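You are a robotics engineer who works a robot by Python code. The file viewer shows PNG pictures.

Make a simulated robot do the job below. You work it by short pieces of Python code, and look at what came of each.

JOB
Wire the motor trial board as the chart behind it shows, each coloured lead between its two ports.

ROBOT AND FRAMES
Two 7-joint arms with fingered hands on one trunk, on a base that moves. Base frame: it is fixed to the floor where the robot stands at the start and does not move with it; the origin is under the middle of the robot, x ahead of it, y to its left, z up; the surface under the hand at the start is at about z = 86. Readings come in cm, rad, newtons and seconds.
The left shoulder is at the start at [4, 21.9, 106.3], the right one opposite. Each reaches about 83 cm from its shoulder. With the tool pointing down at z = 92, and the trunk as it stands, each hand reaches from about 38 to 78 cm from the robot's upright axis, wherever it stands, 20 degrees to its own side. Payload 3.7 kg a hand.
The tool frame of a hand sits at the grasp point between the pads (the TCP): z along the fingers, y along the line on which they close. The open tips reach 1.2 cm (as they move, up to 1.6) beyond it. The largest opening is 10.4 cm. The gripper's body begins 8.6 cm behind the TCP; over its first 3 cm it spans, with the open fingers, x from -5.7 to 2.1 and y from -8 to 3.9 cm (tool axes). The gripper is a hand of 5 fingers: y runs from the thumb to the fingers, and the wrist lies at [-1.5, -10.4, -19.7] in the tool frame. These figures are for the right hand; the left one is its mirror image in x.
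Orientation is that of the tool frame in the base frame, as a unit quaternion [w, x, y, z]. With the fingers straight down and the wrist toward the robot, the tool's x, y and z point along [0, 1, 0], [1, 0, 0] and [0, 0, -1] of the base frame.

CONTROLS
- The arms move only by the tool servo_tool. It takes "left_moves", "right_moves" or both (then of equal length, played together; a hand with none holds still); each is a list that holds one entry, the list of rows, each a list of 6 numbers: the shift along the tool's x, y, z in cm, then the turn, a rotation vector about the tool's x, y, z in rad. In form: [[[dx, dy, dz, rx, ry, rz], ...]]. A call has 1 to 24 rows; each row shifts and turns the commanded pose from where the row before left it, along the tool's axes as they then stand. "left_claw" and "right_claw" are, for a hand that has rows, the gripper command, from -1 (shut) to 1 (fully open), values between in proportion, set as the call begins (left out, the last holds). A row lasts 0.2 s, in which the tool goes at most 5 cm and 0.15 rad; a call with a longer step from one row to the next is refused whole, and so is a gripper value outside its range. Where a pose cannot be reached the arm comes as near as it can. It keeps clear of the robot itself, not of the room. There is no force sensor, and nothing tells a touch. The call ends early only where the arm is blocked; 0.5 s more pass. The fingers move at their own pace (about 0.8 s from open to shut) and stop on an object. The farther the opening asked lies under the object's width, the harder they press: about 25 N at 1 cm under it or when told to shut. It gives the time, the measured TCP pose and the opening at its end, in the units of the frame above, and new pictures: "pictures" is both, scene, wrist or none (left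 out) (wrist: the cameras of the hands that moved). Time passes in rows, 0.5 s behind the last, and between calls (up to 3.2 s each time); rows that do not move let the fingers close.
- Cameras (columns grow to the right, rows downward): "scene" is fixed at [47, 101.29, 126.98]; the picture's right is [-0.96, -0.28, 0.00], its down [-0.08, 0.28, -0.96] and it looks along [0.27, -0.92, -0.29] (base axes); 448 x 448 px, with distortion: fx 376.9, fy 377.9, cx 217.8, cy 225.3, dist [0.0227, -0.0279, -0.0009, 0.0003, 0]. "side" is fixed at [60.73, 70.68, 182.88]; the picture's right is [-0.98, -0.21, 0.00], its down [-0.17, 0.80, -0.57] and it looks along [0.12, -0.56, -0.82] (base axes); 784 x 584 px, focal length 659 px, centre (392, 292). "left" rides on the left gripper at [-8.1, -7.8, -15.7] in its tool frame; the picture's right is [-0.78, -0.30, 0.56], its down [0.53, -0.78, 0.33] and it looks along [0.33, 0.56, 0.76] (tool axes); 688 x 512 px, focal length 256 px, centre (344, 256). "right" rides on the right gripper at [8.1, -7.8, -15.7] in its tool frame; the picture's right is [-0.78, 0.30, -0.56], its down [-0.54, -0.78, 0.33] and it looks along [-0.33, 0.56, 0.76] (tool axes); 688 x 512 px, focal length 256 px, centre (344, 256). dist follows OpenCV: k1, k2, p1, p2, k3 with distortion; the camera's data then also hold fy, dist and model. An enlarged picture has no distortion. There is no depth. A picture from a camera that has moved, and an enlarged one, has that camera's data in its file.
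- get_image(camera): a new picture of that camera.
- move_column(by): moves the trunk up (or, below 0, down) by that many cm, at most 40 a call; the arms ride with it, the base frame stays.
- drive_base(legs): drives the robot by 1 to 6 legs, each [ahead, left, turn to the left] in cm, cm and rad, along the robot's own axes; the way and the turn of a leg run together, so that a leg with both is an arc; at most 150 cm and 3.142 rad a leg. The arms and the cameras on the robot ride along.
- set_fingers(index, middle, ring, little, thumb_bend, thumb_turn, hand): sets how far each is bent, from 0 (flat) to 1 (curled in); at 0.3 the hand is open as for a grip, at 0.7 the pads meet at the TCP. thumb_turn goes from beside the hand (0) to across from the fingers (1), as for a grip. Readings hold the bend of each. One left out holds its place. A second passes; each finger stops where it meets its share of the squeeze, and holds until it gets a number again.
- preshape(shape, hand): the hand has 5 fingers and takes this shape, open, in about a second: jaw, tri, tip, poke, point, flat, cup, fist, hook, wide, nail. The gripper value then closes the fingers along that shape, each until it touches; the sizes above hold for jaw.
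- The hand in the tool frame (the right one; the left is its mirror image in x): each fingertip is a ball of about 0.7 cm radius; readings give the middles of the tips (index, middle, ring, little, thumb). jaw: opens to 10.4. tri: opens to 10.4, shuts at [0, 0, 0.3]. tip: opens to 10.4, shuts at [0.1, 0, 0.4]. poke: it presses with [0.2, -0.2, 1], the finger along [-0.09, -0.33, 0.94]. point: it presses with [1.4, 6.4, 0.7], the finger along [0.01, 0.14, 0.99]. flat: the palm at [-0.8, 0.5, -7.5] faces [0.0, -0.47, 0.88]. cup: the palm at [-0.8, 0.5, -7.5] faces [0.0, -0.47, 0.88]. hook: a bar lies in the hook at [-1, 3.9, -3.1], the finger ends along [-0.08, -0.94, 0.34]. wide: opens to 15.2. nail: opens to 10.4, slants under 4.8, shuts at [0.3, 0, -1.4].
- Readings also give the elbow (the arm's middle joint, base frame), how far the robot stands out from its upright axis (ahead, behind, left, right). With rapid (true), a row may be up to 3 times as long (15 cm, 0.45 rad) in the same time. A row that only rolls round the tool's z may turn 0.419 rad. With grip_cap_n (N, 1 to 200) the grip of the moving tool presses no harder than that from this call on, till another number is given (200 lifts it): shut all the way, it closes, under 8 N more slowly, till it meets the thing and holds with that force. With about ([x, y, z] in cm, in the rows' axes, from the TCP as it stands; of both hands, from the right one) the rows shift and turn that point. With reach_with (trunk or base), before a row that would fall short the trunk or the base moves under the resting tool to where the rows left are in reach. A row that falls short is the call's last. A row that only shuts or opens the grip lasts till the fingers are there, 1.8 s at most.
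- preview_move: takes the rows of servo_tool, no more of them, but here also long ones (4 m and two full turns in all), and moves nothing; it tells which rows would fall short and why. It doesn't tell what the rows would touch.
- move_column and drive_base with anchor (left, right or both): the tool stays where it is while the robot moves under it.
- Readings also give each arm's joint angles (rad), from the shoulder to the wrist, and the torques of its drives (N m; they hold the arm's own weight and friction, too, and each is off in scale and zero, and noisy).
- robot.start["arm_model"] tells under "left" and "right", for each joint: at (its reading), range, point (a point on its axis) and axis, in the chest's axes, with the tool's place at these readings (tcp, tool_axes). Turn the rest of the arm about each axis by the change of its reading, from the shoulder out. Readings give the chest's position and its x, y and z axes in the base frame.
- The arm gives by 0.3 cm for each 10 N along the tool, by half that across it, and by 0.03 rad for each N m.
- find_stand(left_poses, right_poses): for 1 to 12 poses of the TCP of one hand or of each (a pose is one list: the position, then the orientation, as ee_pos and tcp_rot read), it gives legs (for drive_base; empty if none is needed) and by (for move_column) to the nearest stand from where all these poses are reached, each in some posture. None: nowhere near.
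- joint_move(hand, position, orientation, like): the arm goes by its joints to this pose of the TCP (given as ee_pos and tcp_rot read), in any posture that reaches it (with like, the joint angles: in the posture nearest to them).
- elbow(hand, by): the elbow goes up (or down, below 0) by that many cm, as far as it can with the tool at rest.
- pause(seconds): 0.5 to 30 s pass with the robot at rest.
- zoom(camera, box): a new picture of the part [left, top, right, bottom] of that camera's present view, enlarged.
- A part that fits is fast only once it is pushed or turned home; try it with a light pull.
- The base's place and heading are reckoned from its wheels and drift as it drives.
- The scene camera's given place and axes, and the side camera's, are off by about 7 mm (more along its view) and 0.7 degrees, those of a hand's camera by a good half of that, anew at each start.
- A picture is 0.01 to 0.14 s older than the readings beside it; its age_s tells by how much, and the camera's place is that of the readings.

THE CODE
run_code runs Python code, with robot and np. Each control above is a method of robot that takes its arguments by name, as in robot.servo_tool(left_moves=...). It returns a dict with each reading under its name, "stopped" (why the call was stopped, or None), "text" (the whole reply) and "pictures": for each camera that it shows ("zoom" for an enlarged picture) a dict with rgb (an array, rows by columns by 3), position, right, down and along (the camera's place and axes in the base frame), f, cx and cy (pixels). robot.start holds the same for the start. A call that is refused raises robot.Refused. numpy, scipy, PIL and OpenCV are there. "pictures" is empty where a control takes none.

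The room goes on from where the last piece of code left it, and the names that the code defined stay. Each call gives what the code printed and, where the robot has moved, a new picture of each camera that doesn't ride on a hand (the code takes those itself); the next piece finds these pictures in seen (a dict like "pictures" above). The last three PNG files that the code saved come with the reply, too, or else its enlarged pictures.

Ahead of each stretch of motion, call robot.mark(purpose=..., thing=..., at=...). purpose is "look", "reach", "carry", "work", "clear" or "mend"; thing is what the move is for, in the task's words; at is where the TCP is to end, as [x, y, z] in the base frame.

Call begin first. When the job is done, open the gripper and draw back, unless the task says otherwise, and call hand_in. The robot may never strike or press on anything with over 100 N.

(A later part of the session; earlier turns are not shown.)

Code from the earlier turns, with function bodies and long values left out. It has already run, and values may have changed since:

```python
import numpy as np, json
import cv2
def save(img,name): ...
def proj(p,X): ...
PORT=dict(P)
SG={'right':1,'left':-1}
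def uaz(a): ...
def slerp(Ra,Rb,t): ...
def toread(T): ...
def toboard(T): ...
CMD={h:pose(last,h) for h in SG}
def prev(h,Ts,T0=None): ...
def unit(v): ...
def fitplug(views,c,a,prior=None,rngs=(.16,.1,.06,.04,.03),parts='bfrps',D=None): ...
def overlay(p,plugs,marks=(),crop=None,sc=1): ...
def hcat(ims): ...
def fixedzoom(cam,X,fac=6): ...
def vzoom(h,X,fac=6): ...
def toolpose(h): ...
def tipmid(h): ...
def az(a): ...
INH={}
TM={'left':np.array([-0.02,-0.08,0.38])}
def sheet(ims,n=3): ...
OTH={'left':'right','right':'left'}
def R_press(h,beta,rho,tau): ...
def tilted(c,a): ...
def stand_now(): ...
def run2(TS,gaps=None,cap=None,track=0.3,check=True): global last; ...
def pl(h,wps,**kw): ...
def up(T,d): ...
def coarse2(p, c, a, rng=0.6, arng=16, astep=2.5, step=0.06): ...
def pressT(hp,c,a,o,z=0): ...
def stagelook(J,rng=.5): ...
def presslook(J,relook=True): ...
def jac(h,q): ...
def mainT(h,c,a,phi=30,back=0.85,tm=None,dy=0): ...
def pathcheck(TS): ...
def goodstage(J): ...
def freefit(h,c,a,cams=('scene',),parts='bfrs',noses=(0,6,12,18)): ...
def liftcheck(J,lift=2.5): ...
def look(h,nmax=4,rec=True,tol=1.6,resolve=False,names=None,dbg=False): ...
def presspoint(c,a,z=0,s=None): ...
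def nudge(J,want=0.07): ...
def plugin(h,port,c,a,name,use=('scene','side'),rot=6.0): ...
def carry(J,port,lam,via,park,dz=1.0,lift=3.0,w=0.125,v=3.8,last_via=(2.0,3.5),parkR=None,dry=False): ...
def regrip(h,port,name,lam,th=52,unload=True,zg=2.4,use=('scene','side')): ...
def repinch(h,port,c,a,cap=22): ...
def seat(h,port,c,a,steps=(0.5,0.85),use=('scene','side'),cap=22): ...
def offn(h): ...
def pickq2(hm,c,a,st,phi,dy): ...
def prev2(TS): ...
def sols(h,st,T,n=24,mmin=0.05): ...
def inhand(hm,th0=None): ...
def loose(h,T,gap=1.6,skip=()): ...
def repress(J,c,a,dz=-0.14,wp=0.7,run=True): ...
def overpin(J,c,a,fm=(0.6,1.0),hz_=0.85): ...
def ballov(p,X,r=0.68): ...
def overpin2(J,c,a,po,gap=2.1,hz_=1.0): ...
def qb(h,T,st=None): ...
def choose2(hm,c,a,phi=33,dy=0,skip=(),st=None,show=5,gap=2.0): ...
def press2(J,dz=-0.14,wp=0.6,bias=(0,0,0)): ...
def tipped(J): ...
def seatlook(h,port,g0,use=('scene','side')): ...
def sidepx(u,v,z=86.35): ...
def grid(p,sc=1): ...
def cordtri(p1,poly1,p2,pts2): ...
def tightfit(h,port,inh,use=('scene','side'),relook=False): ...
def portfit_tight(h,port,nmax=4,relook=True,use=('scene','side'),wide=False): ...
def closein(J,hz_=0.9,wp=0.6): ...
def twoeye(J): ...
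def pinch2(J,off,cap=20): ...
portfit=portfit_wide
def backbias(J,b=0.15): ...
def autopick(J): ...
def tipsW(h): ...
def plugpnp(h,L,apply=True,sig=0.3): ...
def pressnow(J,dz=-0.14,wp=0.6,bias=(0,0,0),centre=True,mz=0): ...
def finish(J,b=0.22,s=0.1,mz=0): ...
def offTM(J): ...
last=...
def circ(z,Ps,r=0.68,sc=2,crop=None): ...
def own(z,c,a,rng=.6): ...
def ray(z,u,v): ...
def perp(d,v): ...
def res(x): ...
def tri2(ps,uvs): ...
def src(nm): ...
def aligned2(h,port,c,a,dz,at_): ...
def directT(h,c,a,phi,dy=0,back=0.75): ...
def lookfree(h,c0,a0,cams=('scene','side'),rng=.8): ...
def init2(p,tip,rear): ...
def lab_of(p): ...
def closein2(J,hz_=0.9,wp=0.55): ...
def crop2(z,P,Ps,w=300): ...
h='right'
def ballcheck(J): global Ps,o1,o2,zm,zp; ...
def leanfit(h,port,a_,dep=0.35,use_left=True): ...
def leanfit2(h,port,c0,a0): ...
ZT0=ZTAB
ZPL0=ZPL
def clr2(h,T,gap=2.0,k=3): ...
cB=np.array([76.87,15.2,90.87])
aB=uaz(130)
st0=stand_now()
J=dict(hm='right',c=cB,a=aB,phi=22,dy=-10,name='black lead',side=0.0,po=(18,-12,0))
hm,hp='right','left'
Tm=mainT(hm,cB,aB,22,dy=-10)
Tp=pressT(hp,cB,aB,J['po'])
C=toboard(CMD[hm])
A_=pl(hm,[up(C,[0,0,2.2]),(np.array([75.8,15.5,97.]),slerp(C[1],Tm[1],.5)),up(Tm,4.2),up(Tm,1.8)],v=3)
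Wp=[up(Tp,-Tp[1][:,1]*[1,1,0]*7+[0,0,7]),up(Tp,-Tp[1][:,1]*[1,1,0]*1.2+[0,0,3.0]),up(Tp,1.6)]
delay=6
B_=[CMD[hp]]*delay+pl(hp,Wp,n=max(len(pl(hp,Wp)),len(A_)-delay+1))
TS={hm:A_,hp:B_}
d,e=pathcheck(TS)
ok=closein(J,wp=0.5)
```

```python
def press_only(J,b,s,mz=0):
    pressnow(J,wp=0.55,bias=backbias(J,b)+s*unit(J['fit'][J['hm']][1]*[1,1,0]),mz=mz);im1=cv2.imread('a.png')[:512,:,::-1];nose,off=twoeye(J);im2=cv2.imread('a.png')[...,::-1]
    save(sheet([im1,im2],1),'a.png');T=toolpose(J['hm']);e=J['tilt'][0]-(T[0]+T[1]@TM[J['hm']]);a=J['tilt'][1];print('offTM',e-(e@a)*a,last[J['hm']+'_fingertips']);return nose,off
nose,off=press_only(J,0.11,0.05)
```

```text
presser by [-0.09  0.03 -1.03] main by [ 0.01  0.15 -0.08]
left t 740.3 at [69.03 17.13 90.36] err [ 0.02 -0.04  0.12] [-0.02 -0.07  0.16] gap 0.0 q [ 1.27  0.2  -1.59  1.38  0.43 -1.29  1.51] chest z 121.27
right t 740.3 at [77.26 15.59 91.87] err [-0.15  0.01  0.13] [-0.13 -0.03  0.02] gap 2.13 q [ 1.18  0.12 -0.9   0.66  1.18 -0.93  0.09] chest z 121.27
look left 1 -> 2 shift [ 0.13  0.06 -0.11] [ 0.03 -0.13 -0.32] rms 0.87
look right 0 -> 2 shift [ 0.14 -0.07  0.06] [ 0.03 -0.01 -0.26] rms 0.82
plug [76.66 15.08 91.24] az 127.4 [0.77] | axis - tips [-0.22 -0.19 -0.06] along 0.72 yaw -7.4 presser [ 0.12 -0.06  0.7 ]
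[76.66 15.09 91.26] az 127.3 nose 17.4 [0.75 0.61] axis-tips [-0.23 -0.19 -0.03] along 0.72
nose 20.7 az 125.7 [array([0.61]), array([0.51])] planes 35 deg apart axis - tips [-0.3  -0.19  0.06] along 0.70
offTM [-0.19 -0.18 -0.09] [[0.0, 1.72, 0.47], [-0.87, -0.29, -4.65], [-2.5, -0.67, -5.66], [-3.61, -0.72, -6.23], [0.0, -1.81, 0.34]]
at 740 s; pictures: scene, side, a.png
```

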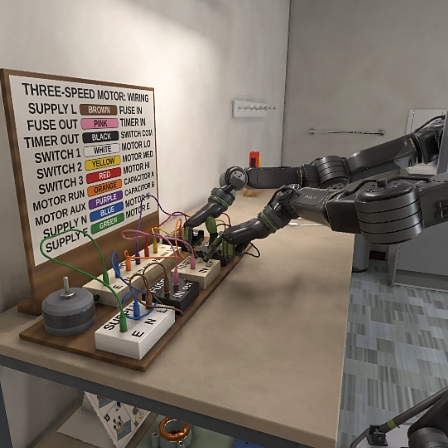

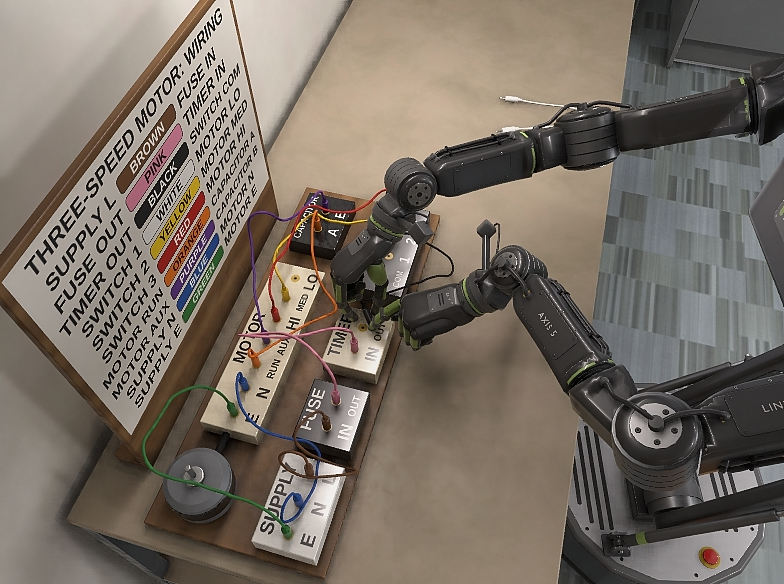

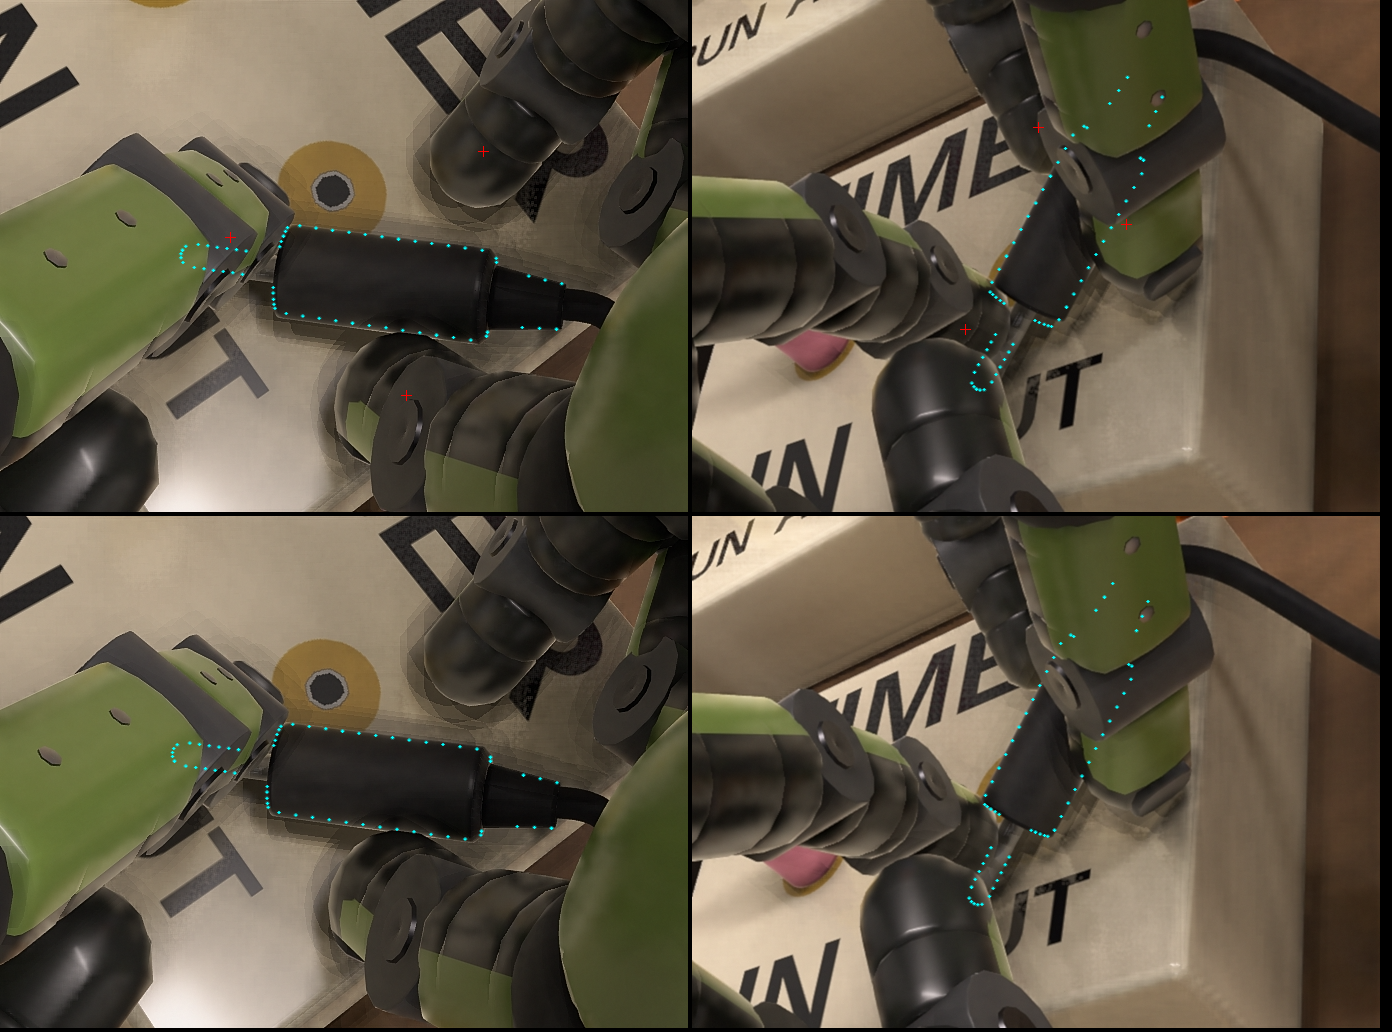

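```python
im1=cv2.imread('a.png')[:512,:,::-1]
if pinch2(J,J['off']):
    good,im=liftcheck(J);print(good)
    ZTAB=ZT0;ZPL=ZPL0
    look(h,3,rec=False);look('left',3,rec=False);T=toolpose(h);cw=T[0]+T[1]@INH[h][0];aw=T[1]@INH[h][1]
    vs=[vzoom(h,cw+aw*.5,6),vzoom('left',cw+aw*.5,6)];c_,a_,inl=fitplug(vs,cw,aw,rngs=(.15,.1,.06,.04,.03));mk=[tipsW(h)[0],tipsW(h)[4]]
    ct,at=T[1].T@(c_-T[0]),T[1].T@a_;d=ct-tipmid(h);print(ct,at,inl,d-(d@at)*at,d@at,np.degrees(np.arctan2(at[2],at[0])))
    save(hcat([overlay(p,[(c_,a_)],mk) for p in vs]),'a.png')
ZTAB=ZT0;ZPL=ZPL0
```

```text
right t 741.3 at [77.18 15.45 91.89] err [-0.08 -0.01  0.15] [-0.13 -0.03  0.02] gap 0.47 q [ 1.18  0.13 -0.9   0.67  1.18 -0.93  0.1 ] chest z 121.27
tips [0.11 0.96 0.45] [ 0.08 -1.49  0.34] apart 2.45
right t 742.7 at [77.14 15.38 94.38] err [-0.12 -0.08  0.14] [-0.34 -0.17  0.01] gap 0.37 q [ 1.2   0.15 -0.9   0.73  1.16 -0.97  0.15] chest z 121.47
left t 742.7 at [66.99 16.41 94.23] err [ 0.03 -0.09 -0.01] [-0.02 -0.07  0.16] gap 0.0 q [ 1.32  0.24 -1.57  1.53  0.47 -1.41  1.52] chest z 121.47
tips [0.08 0.82 0.44] [-0.02 -1.15  0.31] apart 1.98
in hand [0.52 0.   0.74] [ 0.76 -0.21  0.61] th 39 along 0.56 [0.49]
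True
look right 1 -> 1 shift [ 0.01 -0.01  0.05] [-0.06  0.02 -0.02] rms 0.48
look left 3 -> 3 shift [ 0.01  0.06 -0.08] [-0.07 -0.07 -0.16] rms 0.68
[ 0.58 -0.05  0.57] [ 0.71 -0.15  0.69] [0.67 0.54] [ 0.19  0.19 -0.16] 0.5025684792320693 44.373720427222295
at 743 s; pictures: scene, side, a.png
```

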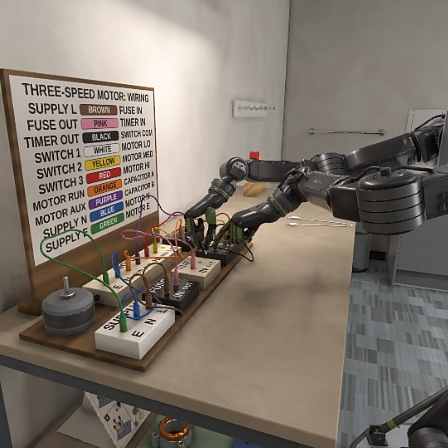

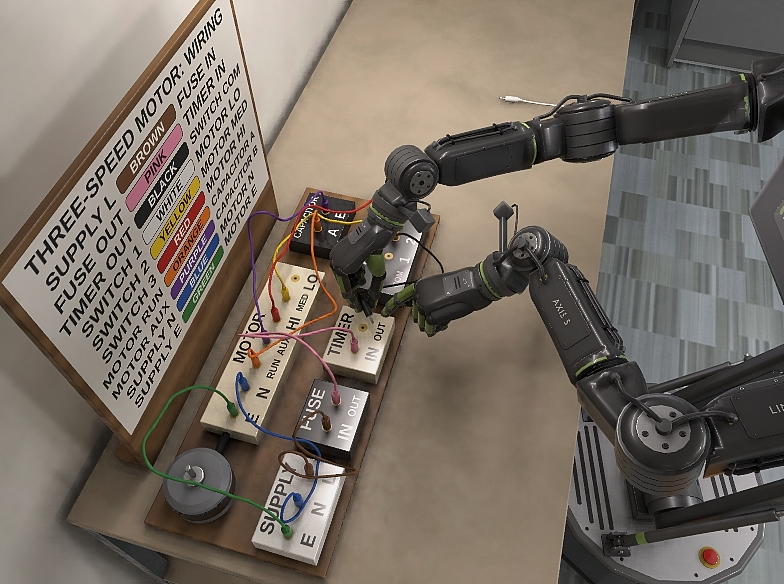

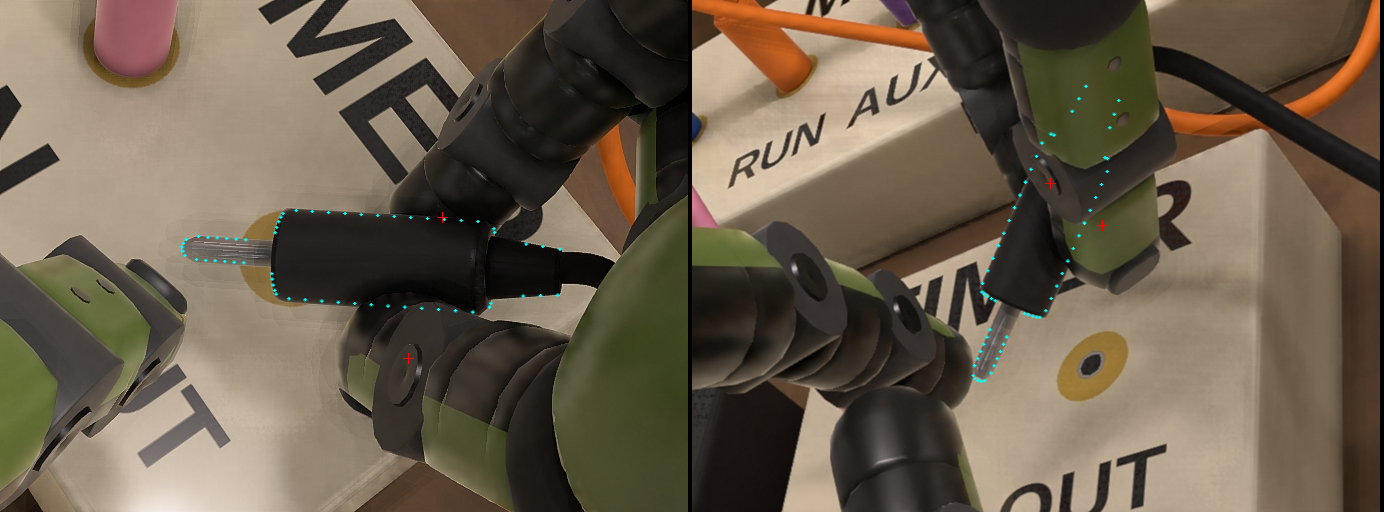

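```python
f=np.array(last[h+'_fingertips']);print(f[0],f[4]);g=T[0]+T[1]@tipmid(h)
zr=vzoom(h,g,8);zl=vzoom('left',g,8)
def circ2(z,Ps,rs,plugs=(),sc=1.5):
    im=overlay(z,list(plugs),sc=sc)
    for P,r in zip(Ps,rs):
        d=unit(P-z['position']);e1=unit(np.cross(d,[0,0,1.]));e2=np.cross(d,e1)
        for t in np.linspace(0,2*np.pi,40):
            u=proj(z,P+r*(np.cos(t)*e1+np.sin(t)*e2));cv2.circle(im,tuple(int(x) for x in u*sc),1,(255,0,0),-1)
    return im
def bright(z): q=dict(z);q['rgb']=(255*(z['rgb']/255.)**0.55).astype(np.uint8);return q
save(circ2(bright(zr),mk,(.68,.8),[(c_,a_)]),'a.png');save(circ2(bright(zl),mk,(.68,.8),[(c_,a_)]),'b.png')
zs_=fixedzoom('scene',g);save(circ2(bright(zs_),mk,(.68,.8),[(c_,a_)],sc=2),'c.png')
```

```text
[0.08 0.82 0.44] [-0.02 -1.15  0.31]
at 743 s; pictures: a.png, b.png, c.png
```

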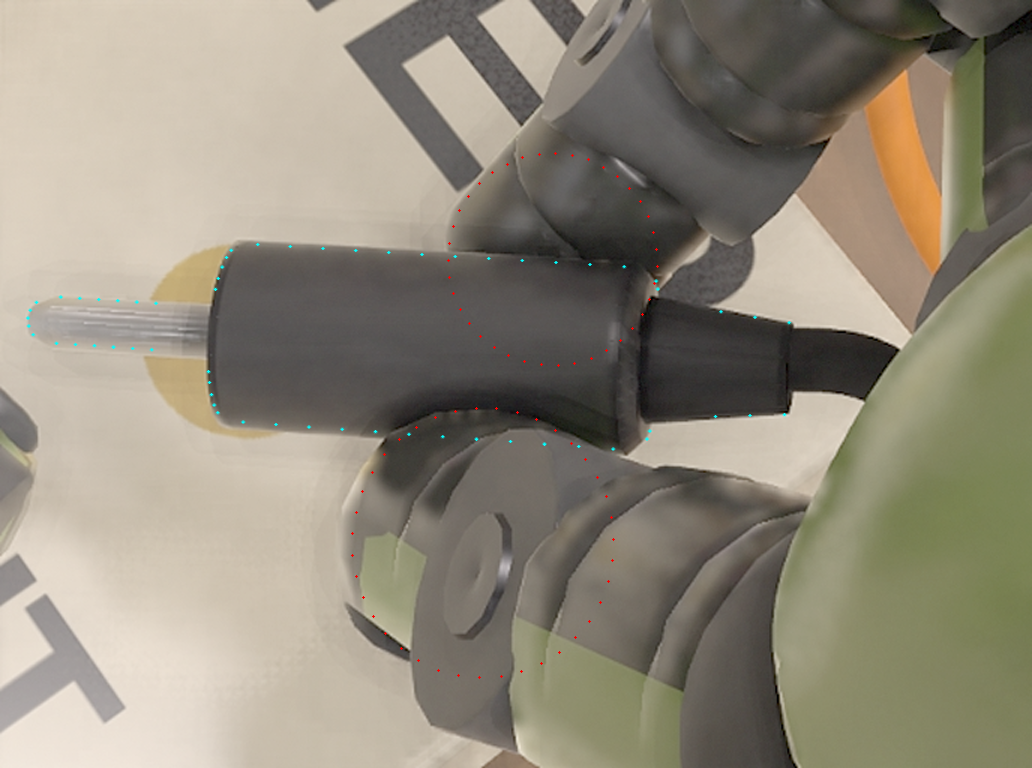

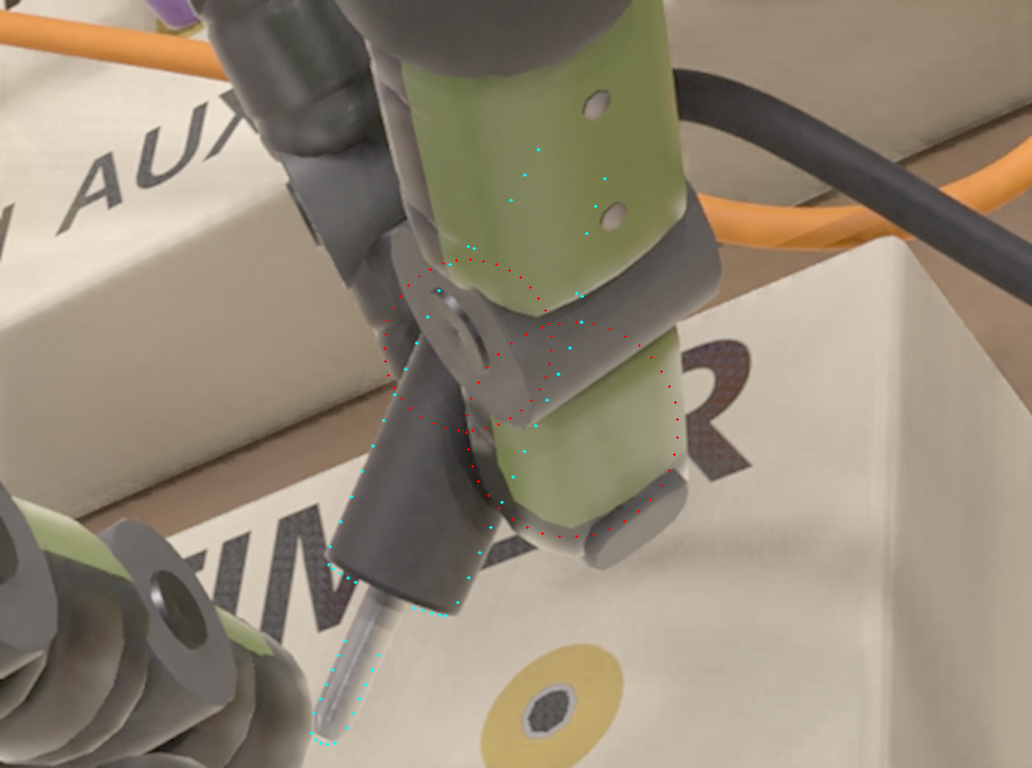

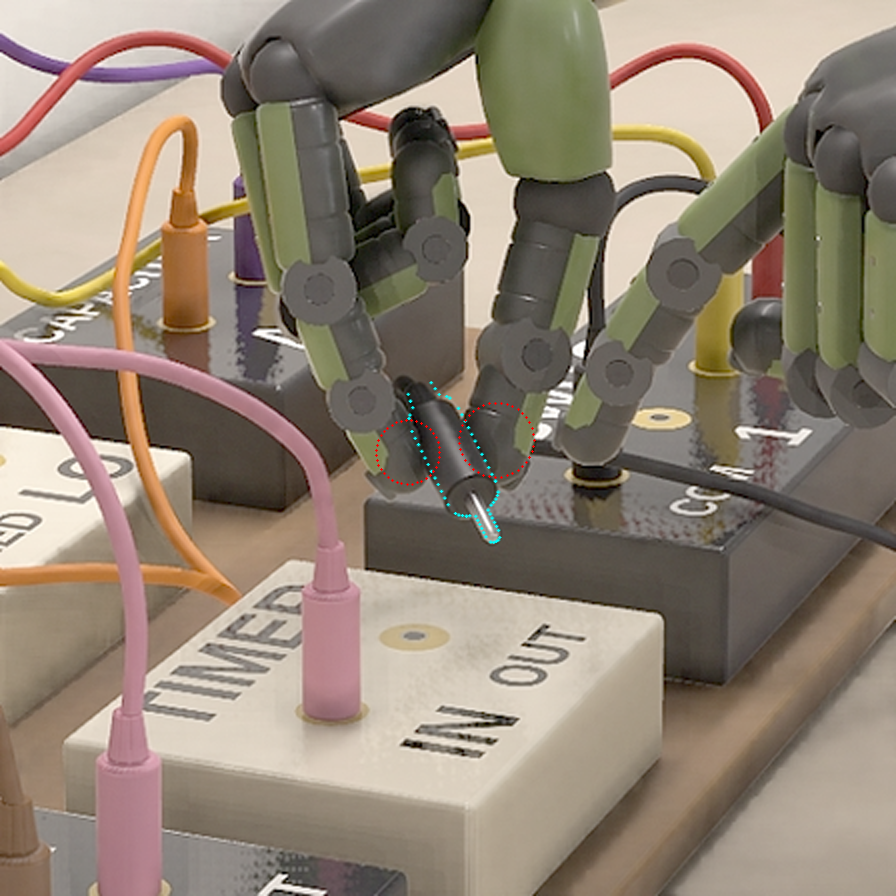

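```python
ZTAB=PORT['TIM_OUT'][2];ZPL=ZTAB+0.55
print(c_,a_,az(a_),np.degrees(np.arcsin(-a_[2])),'tip',c_+2.75*a_)
C=toboard(CMD[hm]);Cp=toboard(CMD[hp]);dzm=-2.33
cf=np.r_[c_[:2],90.87]-0.03*uaz(az(a_));af=uaz(az(a_));J['fit']={k:(cf,af,None) for k in(hm,hp)}
print('tip after lowering',(c_+2.75*a_)[2]+dzm-ZTAB)
pp=presspoint(cf,af,-0.1,s=2.3)+backbias(J,0.13);d=pp-tipsW(hp)[0];print(d)
robot.mark(purpose='mend',thing='black lead, gripped anew',at=(C[0]+[0,0,dzm]).tolist())
TS={hm:[toread(up(C,dzm*f)) for f in(.4,.8,1,1,1,1,1)],hp:[toread(up(Cp,d*[f,f,0]+[0,0,z])) for f,z in((.3,-.6),(.65,-1.4),(.95,-2.2),(1,d[2]+1.0),(1,d[2]+.55),(1,d[2]+.2),(1,d[2]))]};pathcheck(TS)
run2(TS,track=0,check=False)
J['tilt']=tilted(cf,af);presslook(J);im1=cv2.imread('a.png')[...,::-1];nose,off=twoeye(J);save(sheet([im1,cv2.imread('a.png')[...,::-1]],1),'a.png')
```

```text
[76.9  15.16 93.99] [-0.59  0.72 -0.38] 129.3540558900984 22.267279178268755 tip [75.28 17.13 92.95]
tip after lowering 0.2975593302859352
[ 1.99  0.61 -4.  ]
  hands apart min [4.8 1.7] at [1 6] room {'right': ((0.31, 'ttip', 'TIM_OUT'), 2), 'left': ((0.57, 'itip', 'TIM_OUT'), 6)}
right t 744.6 at [77.17 15.49 92.06] err [-0.09  0.03  0.15] [-0.23  0.02  0.04] gap 0.39 q [ 1.17  0.13 -0.9   0.69  1.16 -0.93  0.1 ] chest z 121.47
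left t 744.6 at [69.09 17.18 90.33] err [0.14 0.06 0.09] [-0.02 -0.07  0.16] gap 0.0 q [ 1.26  0.21 -1.58  1.39  0.42 -1.29  1.5 ] chest z 121.47
look left 0 -> 1 shift [ 0.06 -0.08 -0.08] [-0.05 -0.01 -0.05] rms 0.96
look right 0 -> 2 shift [ 0.08 -0.05  0.02] [ 0.01 -0.   -0.13] rms 0.55
plug [76.99 15.38 91.24] az 133.4 [0.59] | axis - tips [ 0.38  0.26 -0.24] along 0.63 yaw -13.2 presser [-0.13 -0.19  0.74]
nose 32.7 az 124.9 [array([0.46]), array([0.38])] planes 35 deg apart axis - tips [0.15 0.25 0.19] along 0.60
at 745 s; pictures: scene, side, a.png
```

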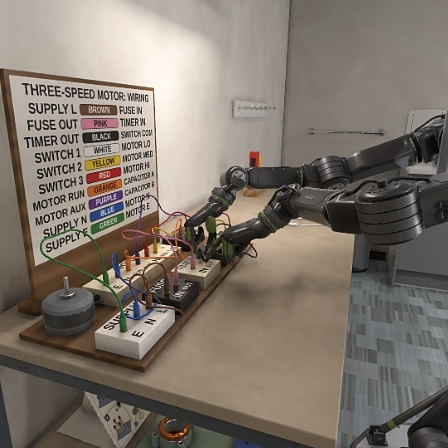

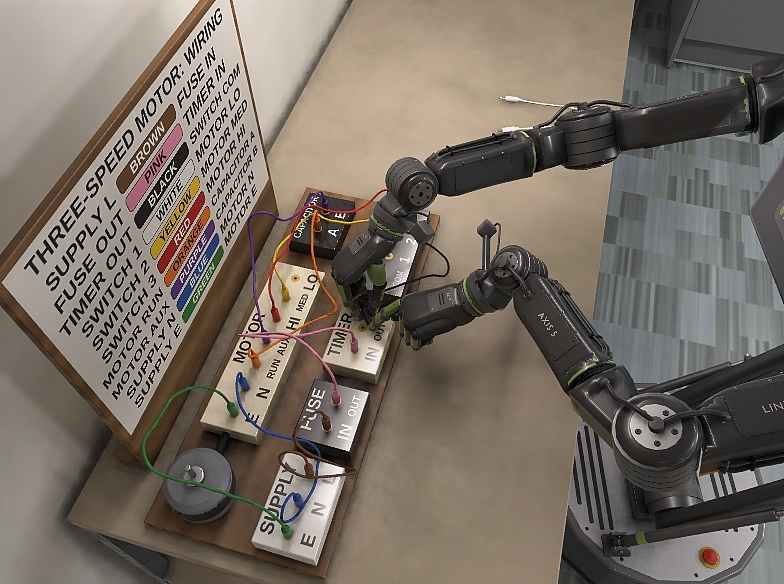

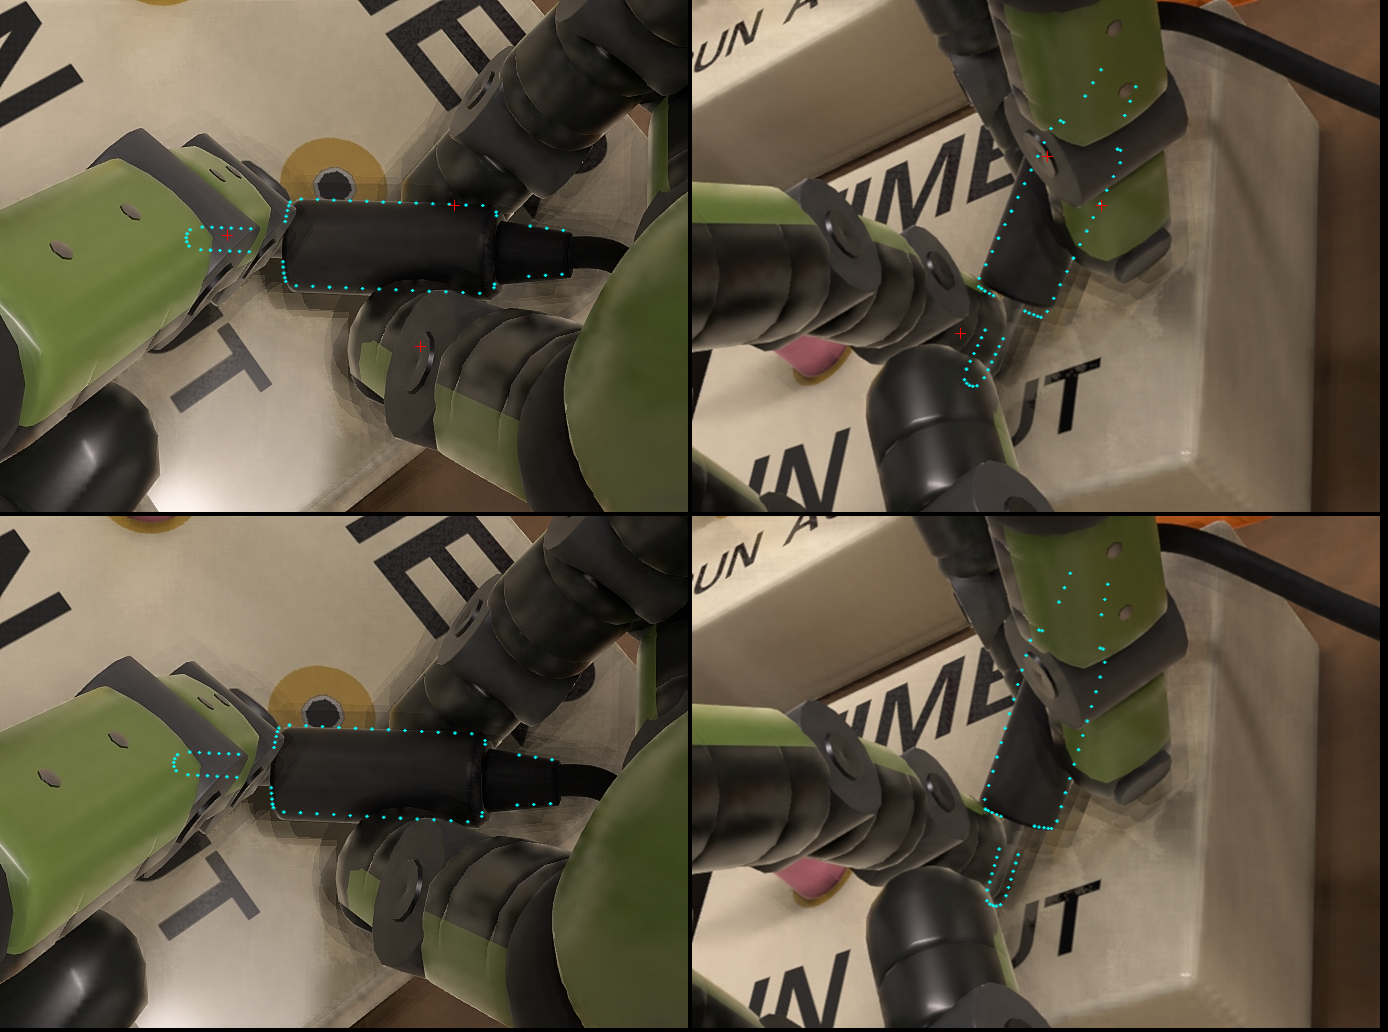

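```python
run2({hm:[CMD[hm]]*2},gaps={hm:1.7},cap=20,track=0,check=False)
J['tilt']=tilted(cf,uaz(127));presslook(J);im1=cv2.imread('a.png')[...,::-1];nose,off=twoeye(J);im2=cv2.imread('a.png')[...,::-1]
cc,aa,im3=freefit(hm,*J['tilt'],cams=('scene',),noses=(6,12,18,24));save(sheet([im1,im2,im3],1),'a.png');print(last['right_fingertips'])
```

```text
right t 746.1 at [77.16 15.5  92.09] err [-0.1   0.04  0.18] [-0.23  0.02  0.04] gap 1.79 q [ 1.17  0.13 -0.9   0.69  1.16 -0.93  0.1 ] chest z 121.47
look left 1 -> 2 shift [ 0.12 -0.06 -0.06] [ 0.02 -0.17 -0.36] rms 1.11
look right 0 -> 2 shift [ 0.08 -0.05  0.02] [ 0.   -0.   -0.12] rms 0.55
plug [77.05 15.15 91.24] az 129.8 [0.73] | axis - tips [ 0.19  0.04 -0.31] along 0.46 yaw -9.8 presser [-0.25 -0.07  0.74]
nose 20.8 az 128.0 [array([0.69]), array([0.51])] planes 33 deg apart axis - tips [ 0.15  0.02 -0.2 ] along 0.45
[77.01 15.12 91.39] az 126.5 nose 24.1 [0.73 0.59] axis-tips [ 0.11  0.02 -0.12] along 0.45
[[0.03, 1.67, 0.45], [-0.75, -0.25, -4.89], [-2.55, -0.7, -5.69], [-3.71, -0.79, -6.42], [0.06, -1.69, 0.3]]
at 746 s; pictures: scene, side, a.png
```

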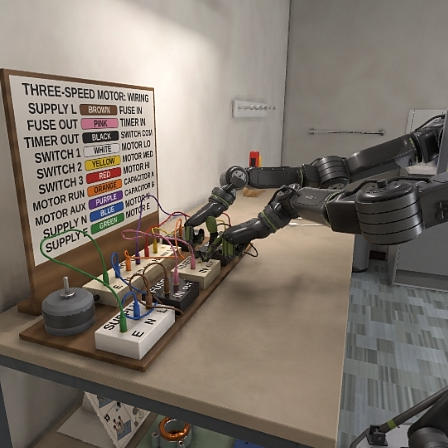

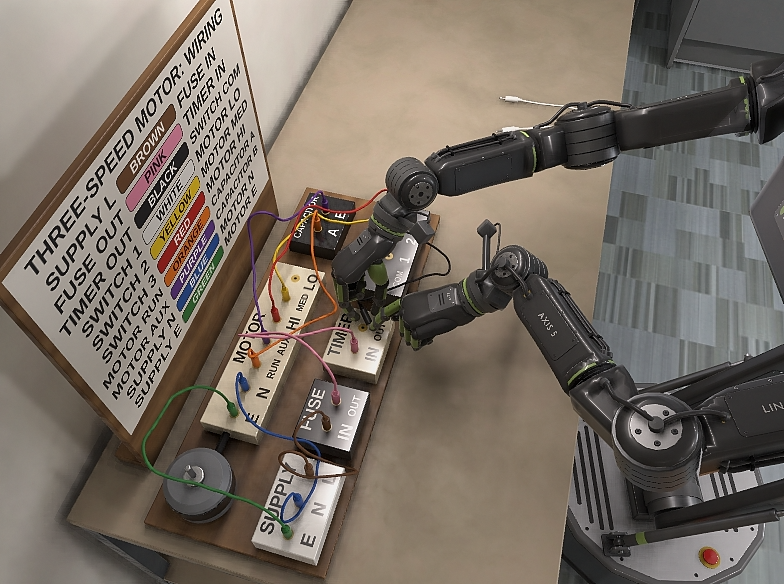

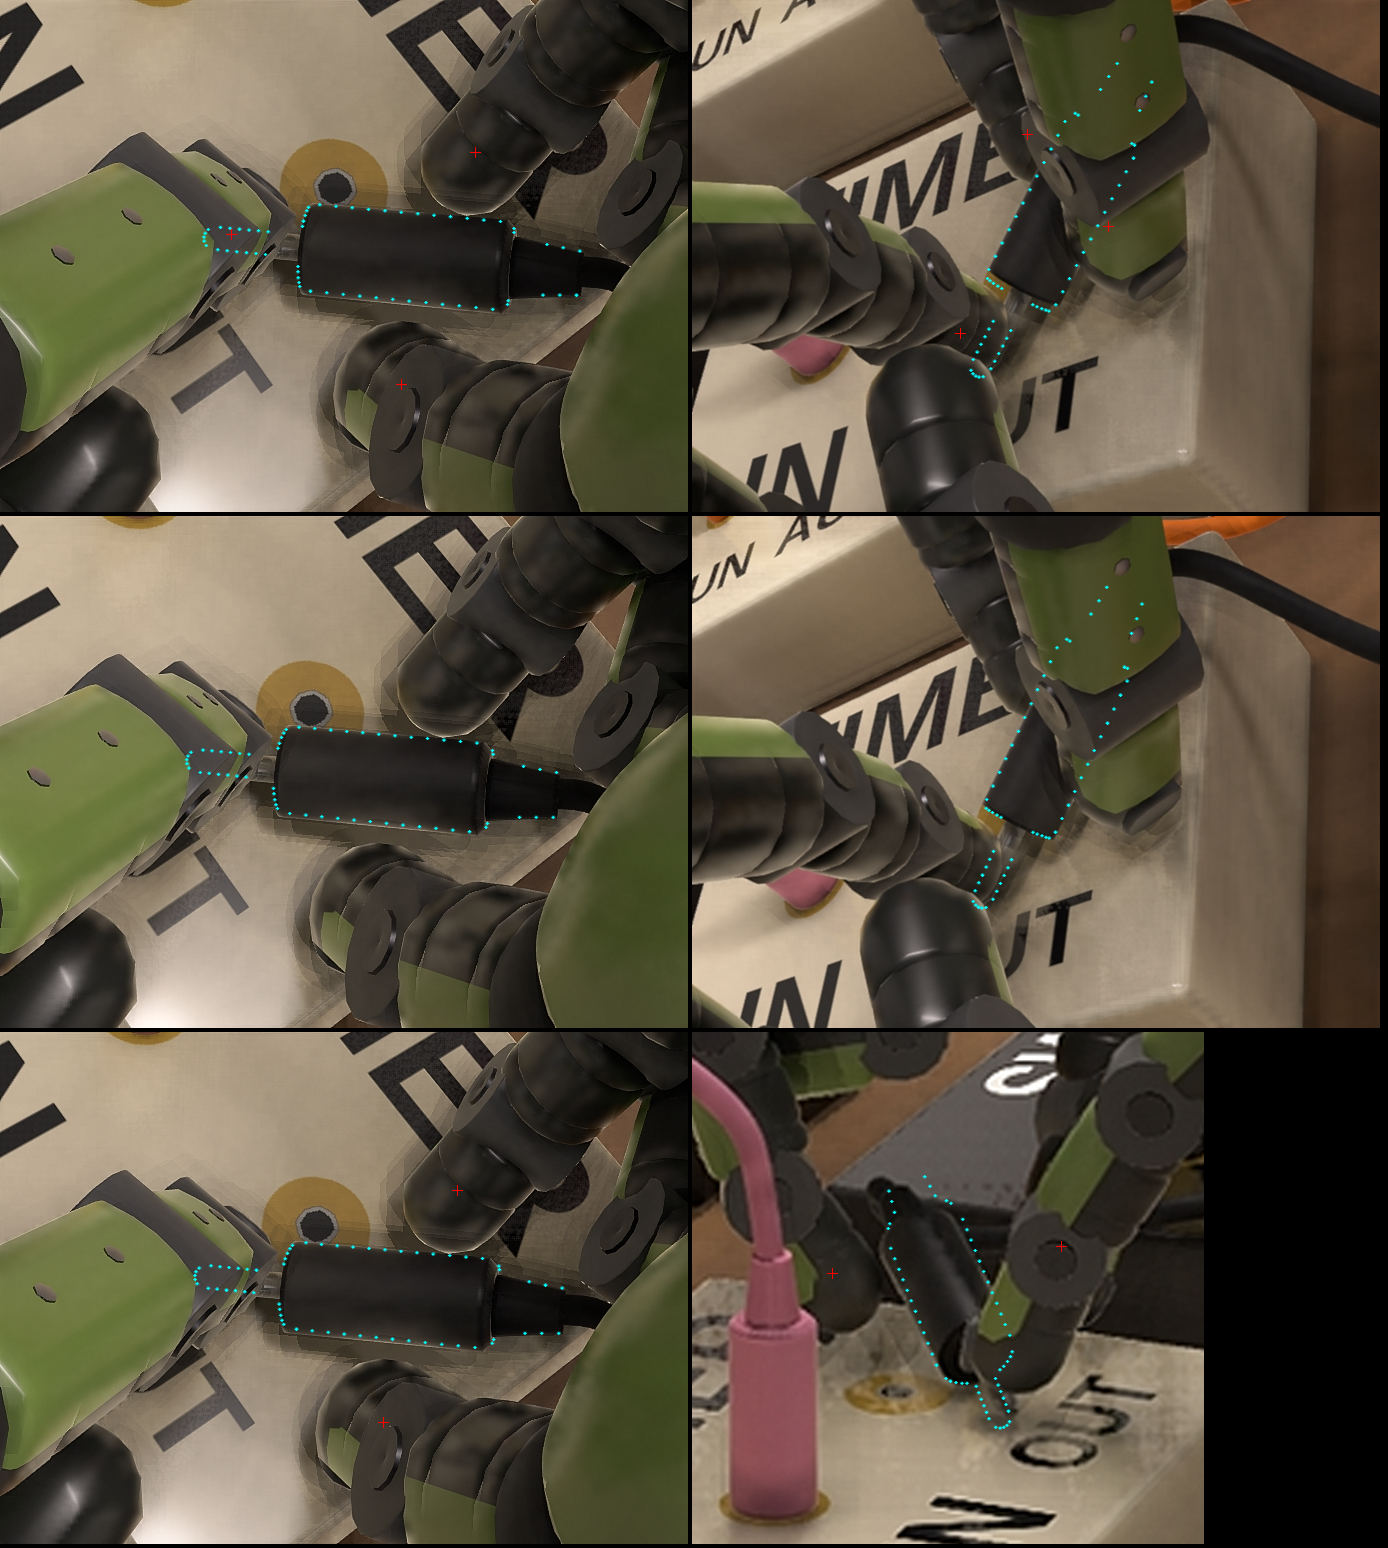

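```python
ah=uaz(128);C=up(toboard(CMD[hm]),-0.2*ah+np.array([0.09,0.04,-0.07]))
run2({hm:[toread(C)]*2},gaps={hm:0},cap=20,track=0,check=False);f=np.array(last[hm+'_fingertips']);print(f[0],f[4],np.linalg.norm(f[0]-f[4]))
def gripcheck(h,cams=('scene',)):
    hp=OTH[h];look(h,3,rec=False);look(hp,3,rec=False);T=toolpose(h);cw=T[0]+T[1]@INH[h][0];aw=T[1]@INH[h][1]
    vs=[vzoom(h,cw,7),vzoom(hp,cw,7)]+[fixedzoom(k,cw) for k in cams];c_,a_=coarse2(vs[0],cw,aw,.3,10);c_,a_,inl=fitplug(vs[:2],c_,a_,rngs=(.15,.1,.06,.04,.03));mk=[tipsW(h)[0],tipsW(h)[4]]
    ct,at=T[1].T@(c_-T[0]),T[1].T@a_;d=ct-tipmid(h);nn=unit(np.array([at[2]*SG[h],0,-at[0]*SG[h]]));print('two views',ct,at,inl,'palm side %.2f'%(d@nn),'along %.2f'%(d@at),'th %.0f'%np.degrees(np.arctan2(at[2],SG[h]*at[0])))
    save(hcat([circ2(bright(p),mk,(.68,.8),[(c_,a_)],sc=1) for p in vs[:2]]+[circ2(bright(p),mk,(.68,.8),[(c_,a_)],sc=2)[200:712,200:712] for p in vs[2:]]),'a.png');return c_,a_
if np.linalg.norm(f[0]-f[4])>1.8:
    INH[hm]=(np.array([0.5,-0.1,0.79]),unit(np.array([0.74,-0.15,0.66])));good,im=liftcheck(J);print(good)
    if good: c_,a_=gripcheck(hm)
ZTAB=ZT0;ZPL=ZPL0
```

```text
right t 747.0 at [77.39 15.45 91.94] err [-0.09  0.11  0.1 ] [-0.23  0.02  0.04] gap 0.89 q [ 1.18  0.12 -0.89  0.65  1.18 -0.93  0.08] chest z 121.46
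[0.13 1.03 0.44] [-0.02 -1.16  0.23] 2.2051530559124464
right t 748.1 at [77.47 15.32 94.4 ] err [-0.   -0.02  0.06] [-0.23  0.02  0.04] gap 0.74 q [ 1.2   0.14 -0.89  0.71  1.16 -0.98  0.13] chest z 121.27
left t 748.1 at [66.83 16.47 94.17] err [-0.07  0.02 -0.07] [-0.09 -0.17  0.15] gap 0.0 q [ 1.32  0.24 -1.56  1.54  0.47 -1.42  1.52] chest z 121.27
tips [0.13 1.03 0.44] [ 0.   -0.95  0.23] apart 2.00
in hand [ 0.51 -0.01  0.68] [ 0.74 -0.11  0.66] th 42 along 0.56 [0.56]
True
look right 1 -> 2 shift [ 0.01 -0.06  0.04] [-0.03  0.02 -0.18] rms 0.64
look left 3 -> 3 shift [-0.06  0.1  -0.09] [ 0.01 -0.06 -0.13] rms 0.52
two views [0.48 0.02 0.75] [ 0.75 -0.11  0.65] [0.39 0.49] palm side -0.04 along 0.58 th 41
at 748 s; pictures: scene, side, a.png
```

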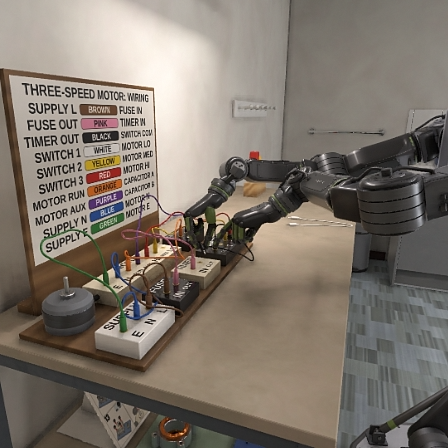

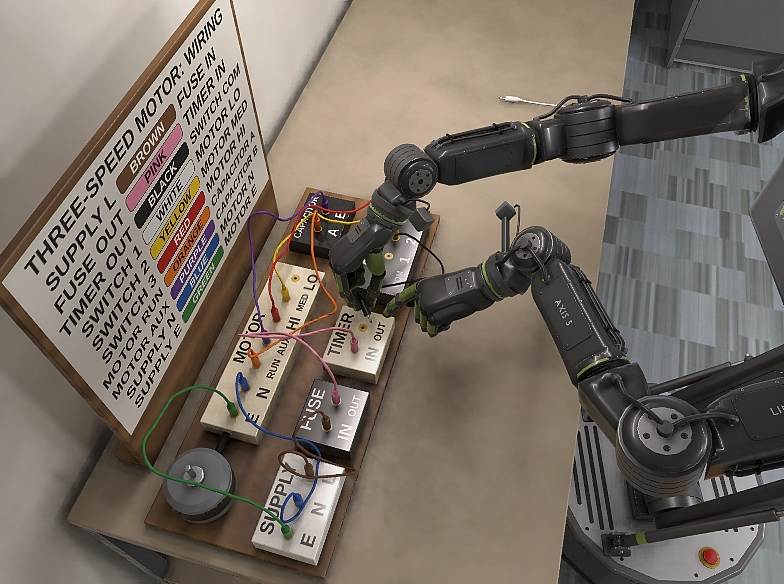

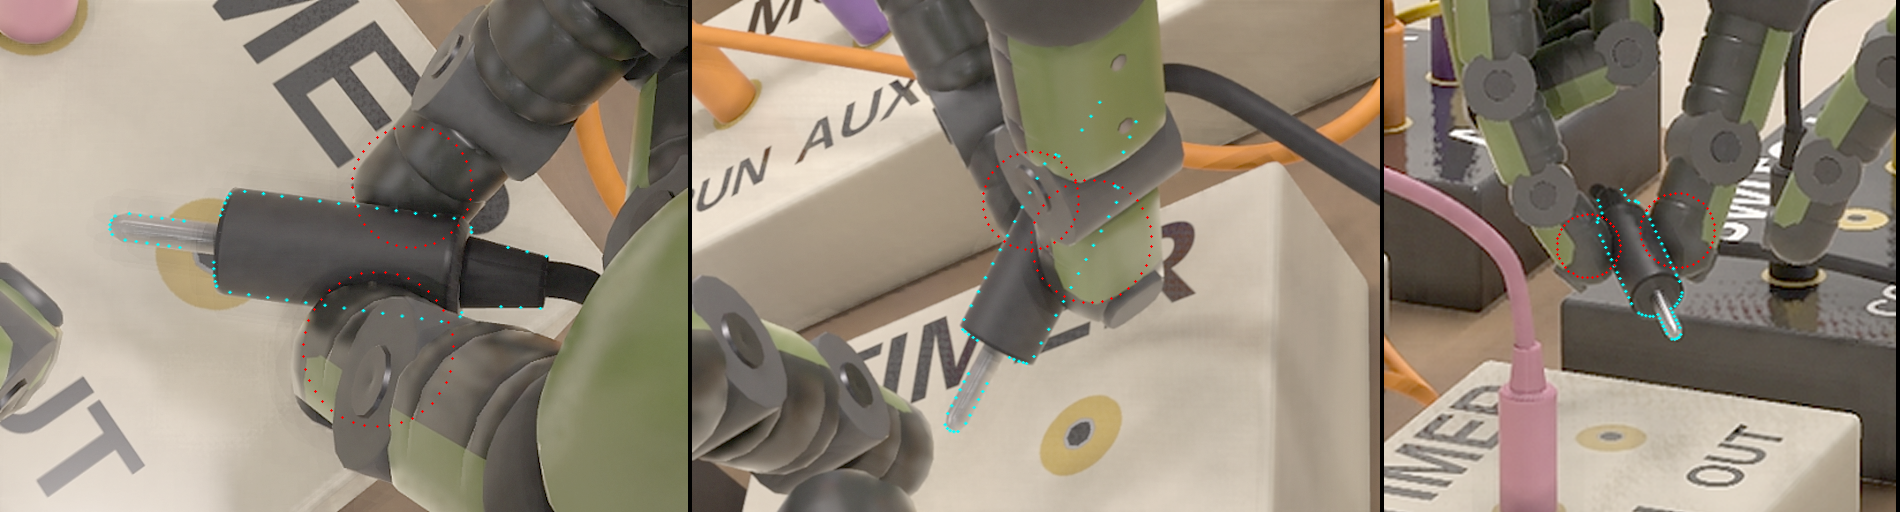

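```python
ok=carry(J,'TIM_OUT',170,via=[((76.6,15.2,97),.4)],park=[-20,13,6],parkR=R_press('left',-30,-12,0),lift=1.5,v=3.4,w=0.11,last_via=(0.6,1.6))
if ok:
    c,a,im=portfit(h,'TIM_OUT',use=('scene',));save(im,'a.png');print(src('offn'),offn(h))
```

```text
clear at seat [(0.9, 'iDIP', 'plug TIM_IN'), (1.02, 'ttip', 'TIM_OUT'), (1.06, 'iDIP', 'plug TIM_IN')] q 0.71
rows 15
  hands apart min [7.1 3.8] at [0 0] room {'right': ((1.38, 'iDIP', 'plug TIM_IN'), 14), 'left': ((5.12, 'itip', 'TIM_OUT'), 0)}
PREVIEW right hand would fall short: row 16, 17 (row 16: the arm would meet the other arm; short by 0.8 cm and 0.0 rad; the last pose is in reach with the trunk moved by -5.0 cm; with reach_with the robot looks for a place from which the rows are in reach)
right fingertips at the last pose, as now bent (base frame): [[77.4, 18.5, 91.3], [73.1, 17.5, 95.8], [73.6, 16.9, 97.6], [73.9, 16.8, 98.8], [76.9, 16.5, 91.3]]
at 748 s; pictures: scene, side
```

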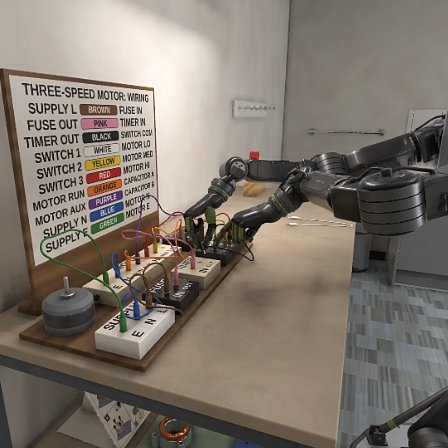

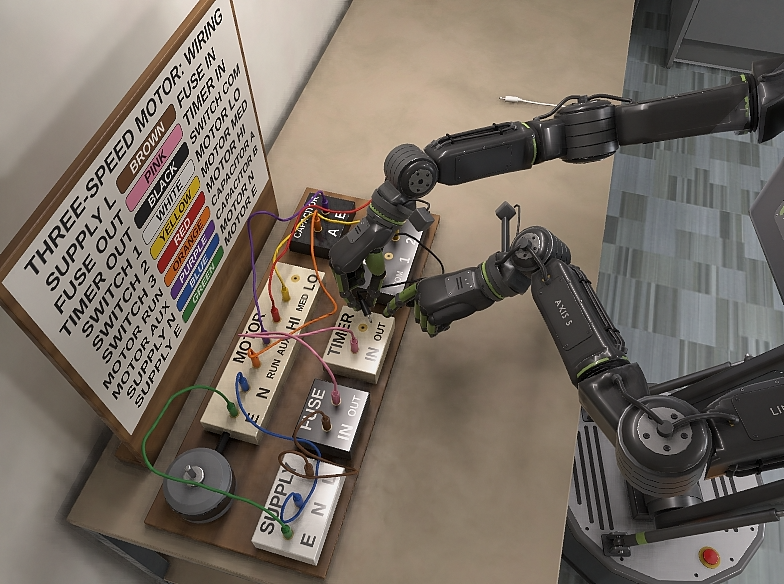

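```python
_prev=prev;prev=lambda *a_,**k_:'every'
try: ok=carry(J,'TIM_OUT',170,via=[((76.6,15.2,97),.4)],park=[-20,13,6],parkR=R_press('left',-30,-12,0),lift=1.5,v=3.4,w=0.11,last_via=(0.6,1.6))
finally: prev=_prev
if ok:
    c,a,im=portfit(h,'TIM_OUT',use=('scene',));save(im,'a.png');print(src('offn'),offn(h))
```

```text
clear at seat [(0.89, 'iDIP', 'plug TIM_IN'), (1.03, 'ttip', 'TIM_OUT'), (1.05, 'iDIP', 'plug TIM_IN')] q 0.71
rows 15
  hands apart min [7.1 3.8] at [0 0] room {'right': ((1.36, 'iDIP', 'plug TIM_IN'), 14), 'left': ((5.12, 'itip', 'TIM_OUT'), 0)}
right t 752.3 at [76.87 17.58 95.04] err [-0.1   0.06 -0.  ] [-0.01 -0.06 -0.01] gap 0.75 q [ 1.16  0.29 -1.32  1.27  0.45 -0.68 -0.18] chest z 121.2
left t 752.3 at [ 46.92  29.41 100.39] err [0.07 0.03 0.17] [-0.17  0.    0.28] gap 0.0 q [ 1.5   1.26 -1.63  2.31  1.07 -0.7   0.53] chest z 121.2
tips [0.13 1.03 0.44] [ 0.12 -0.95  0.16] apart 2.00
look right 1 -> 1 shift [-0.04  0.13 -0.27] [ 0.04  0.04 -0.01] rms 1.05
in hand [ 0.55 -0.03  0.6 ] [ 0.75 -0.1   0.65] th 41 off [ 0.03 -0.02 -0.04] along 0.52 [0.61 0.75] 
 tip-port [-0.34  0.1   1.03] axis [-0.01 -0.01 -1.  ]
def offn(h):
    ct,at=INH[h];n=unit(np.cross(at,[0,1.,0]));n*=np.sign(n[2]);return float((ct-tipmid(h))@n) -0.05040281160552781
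at 752 s; pictures: scene, side, a.png
```

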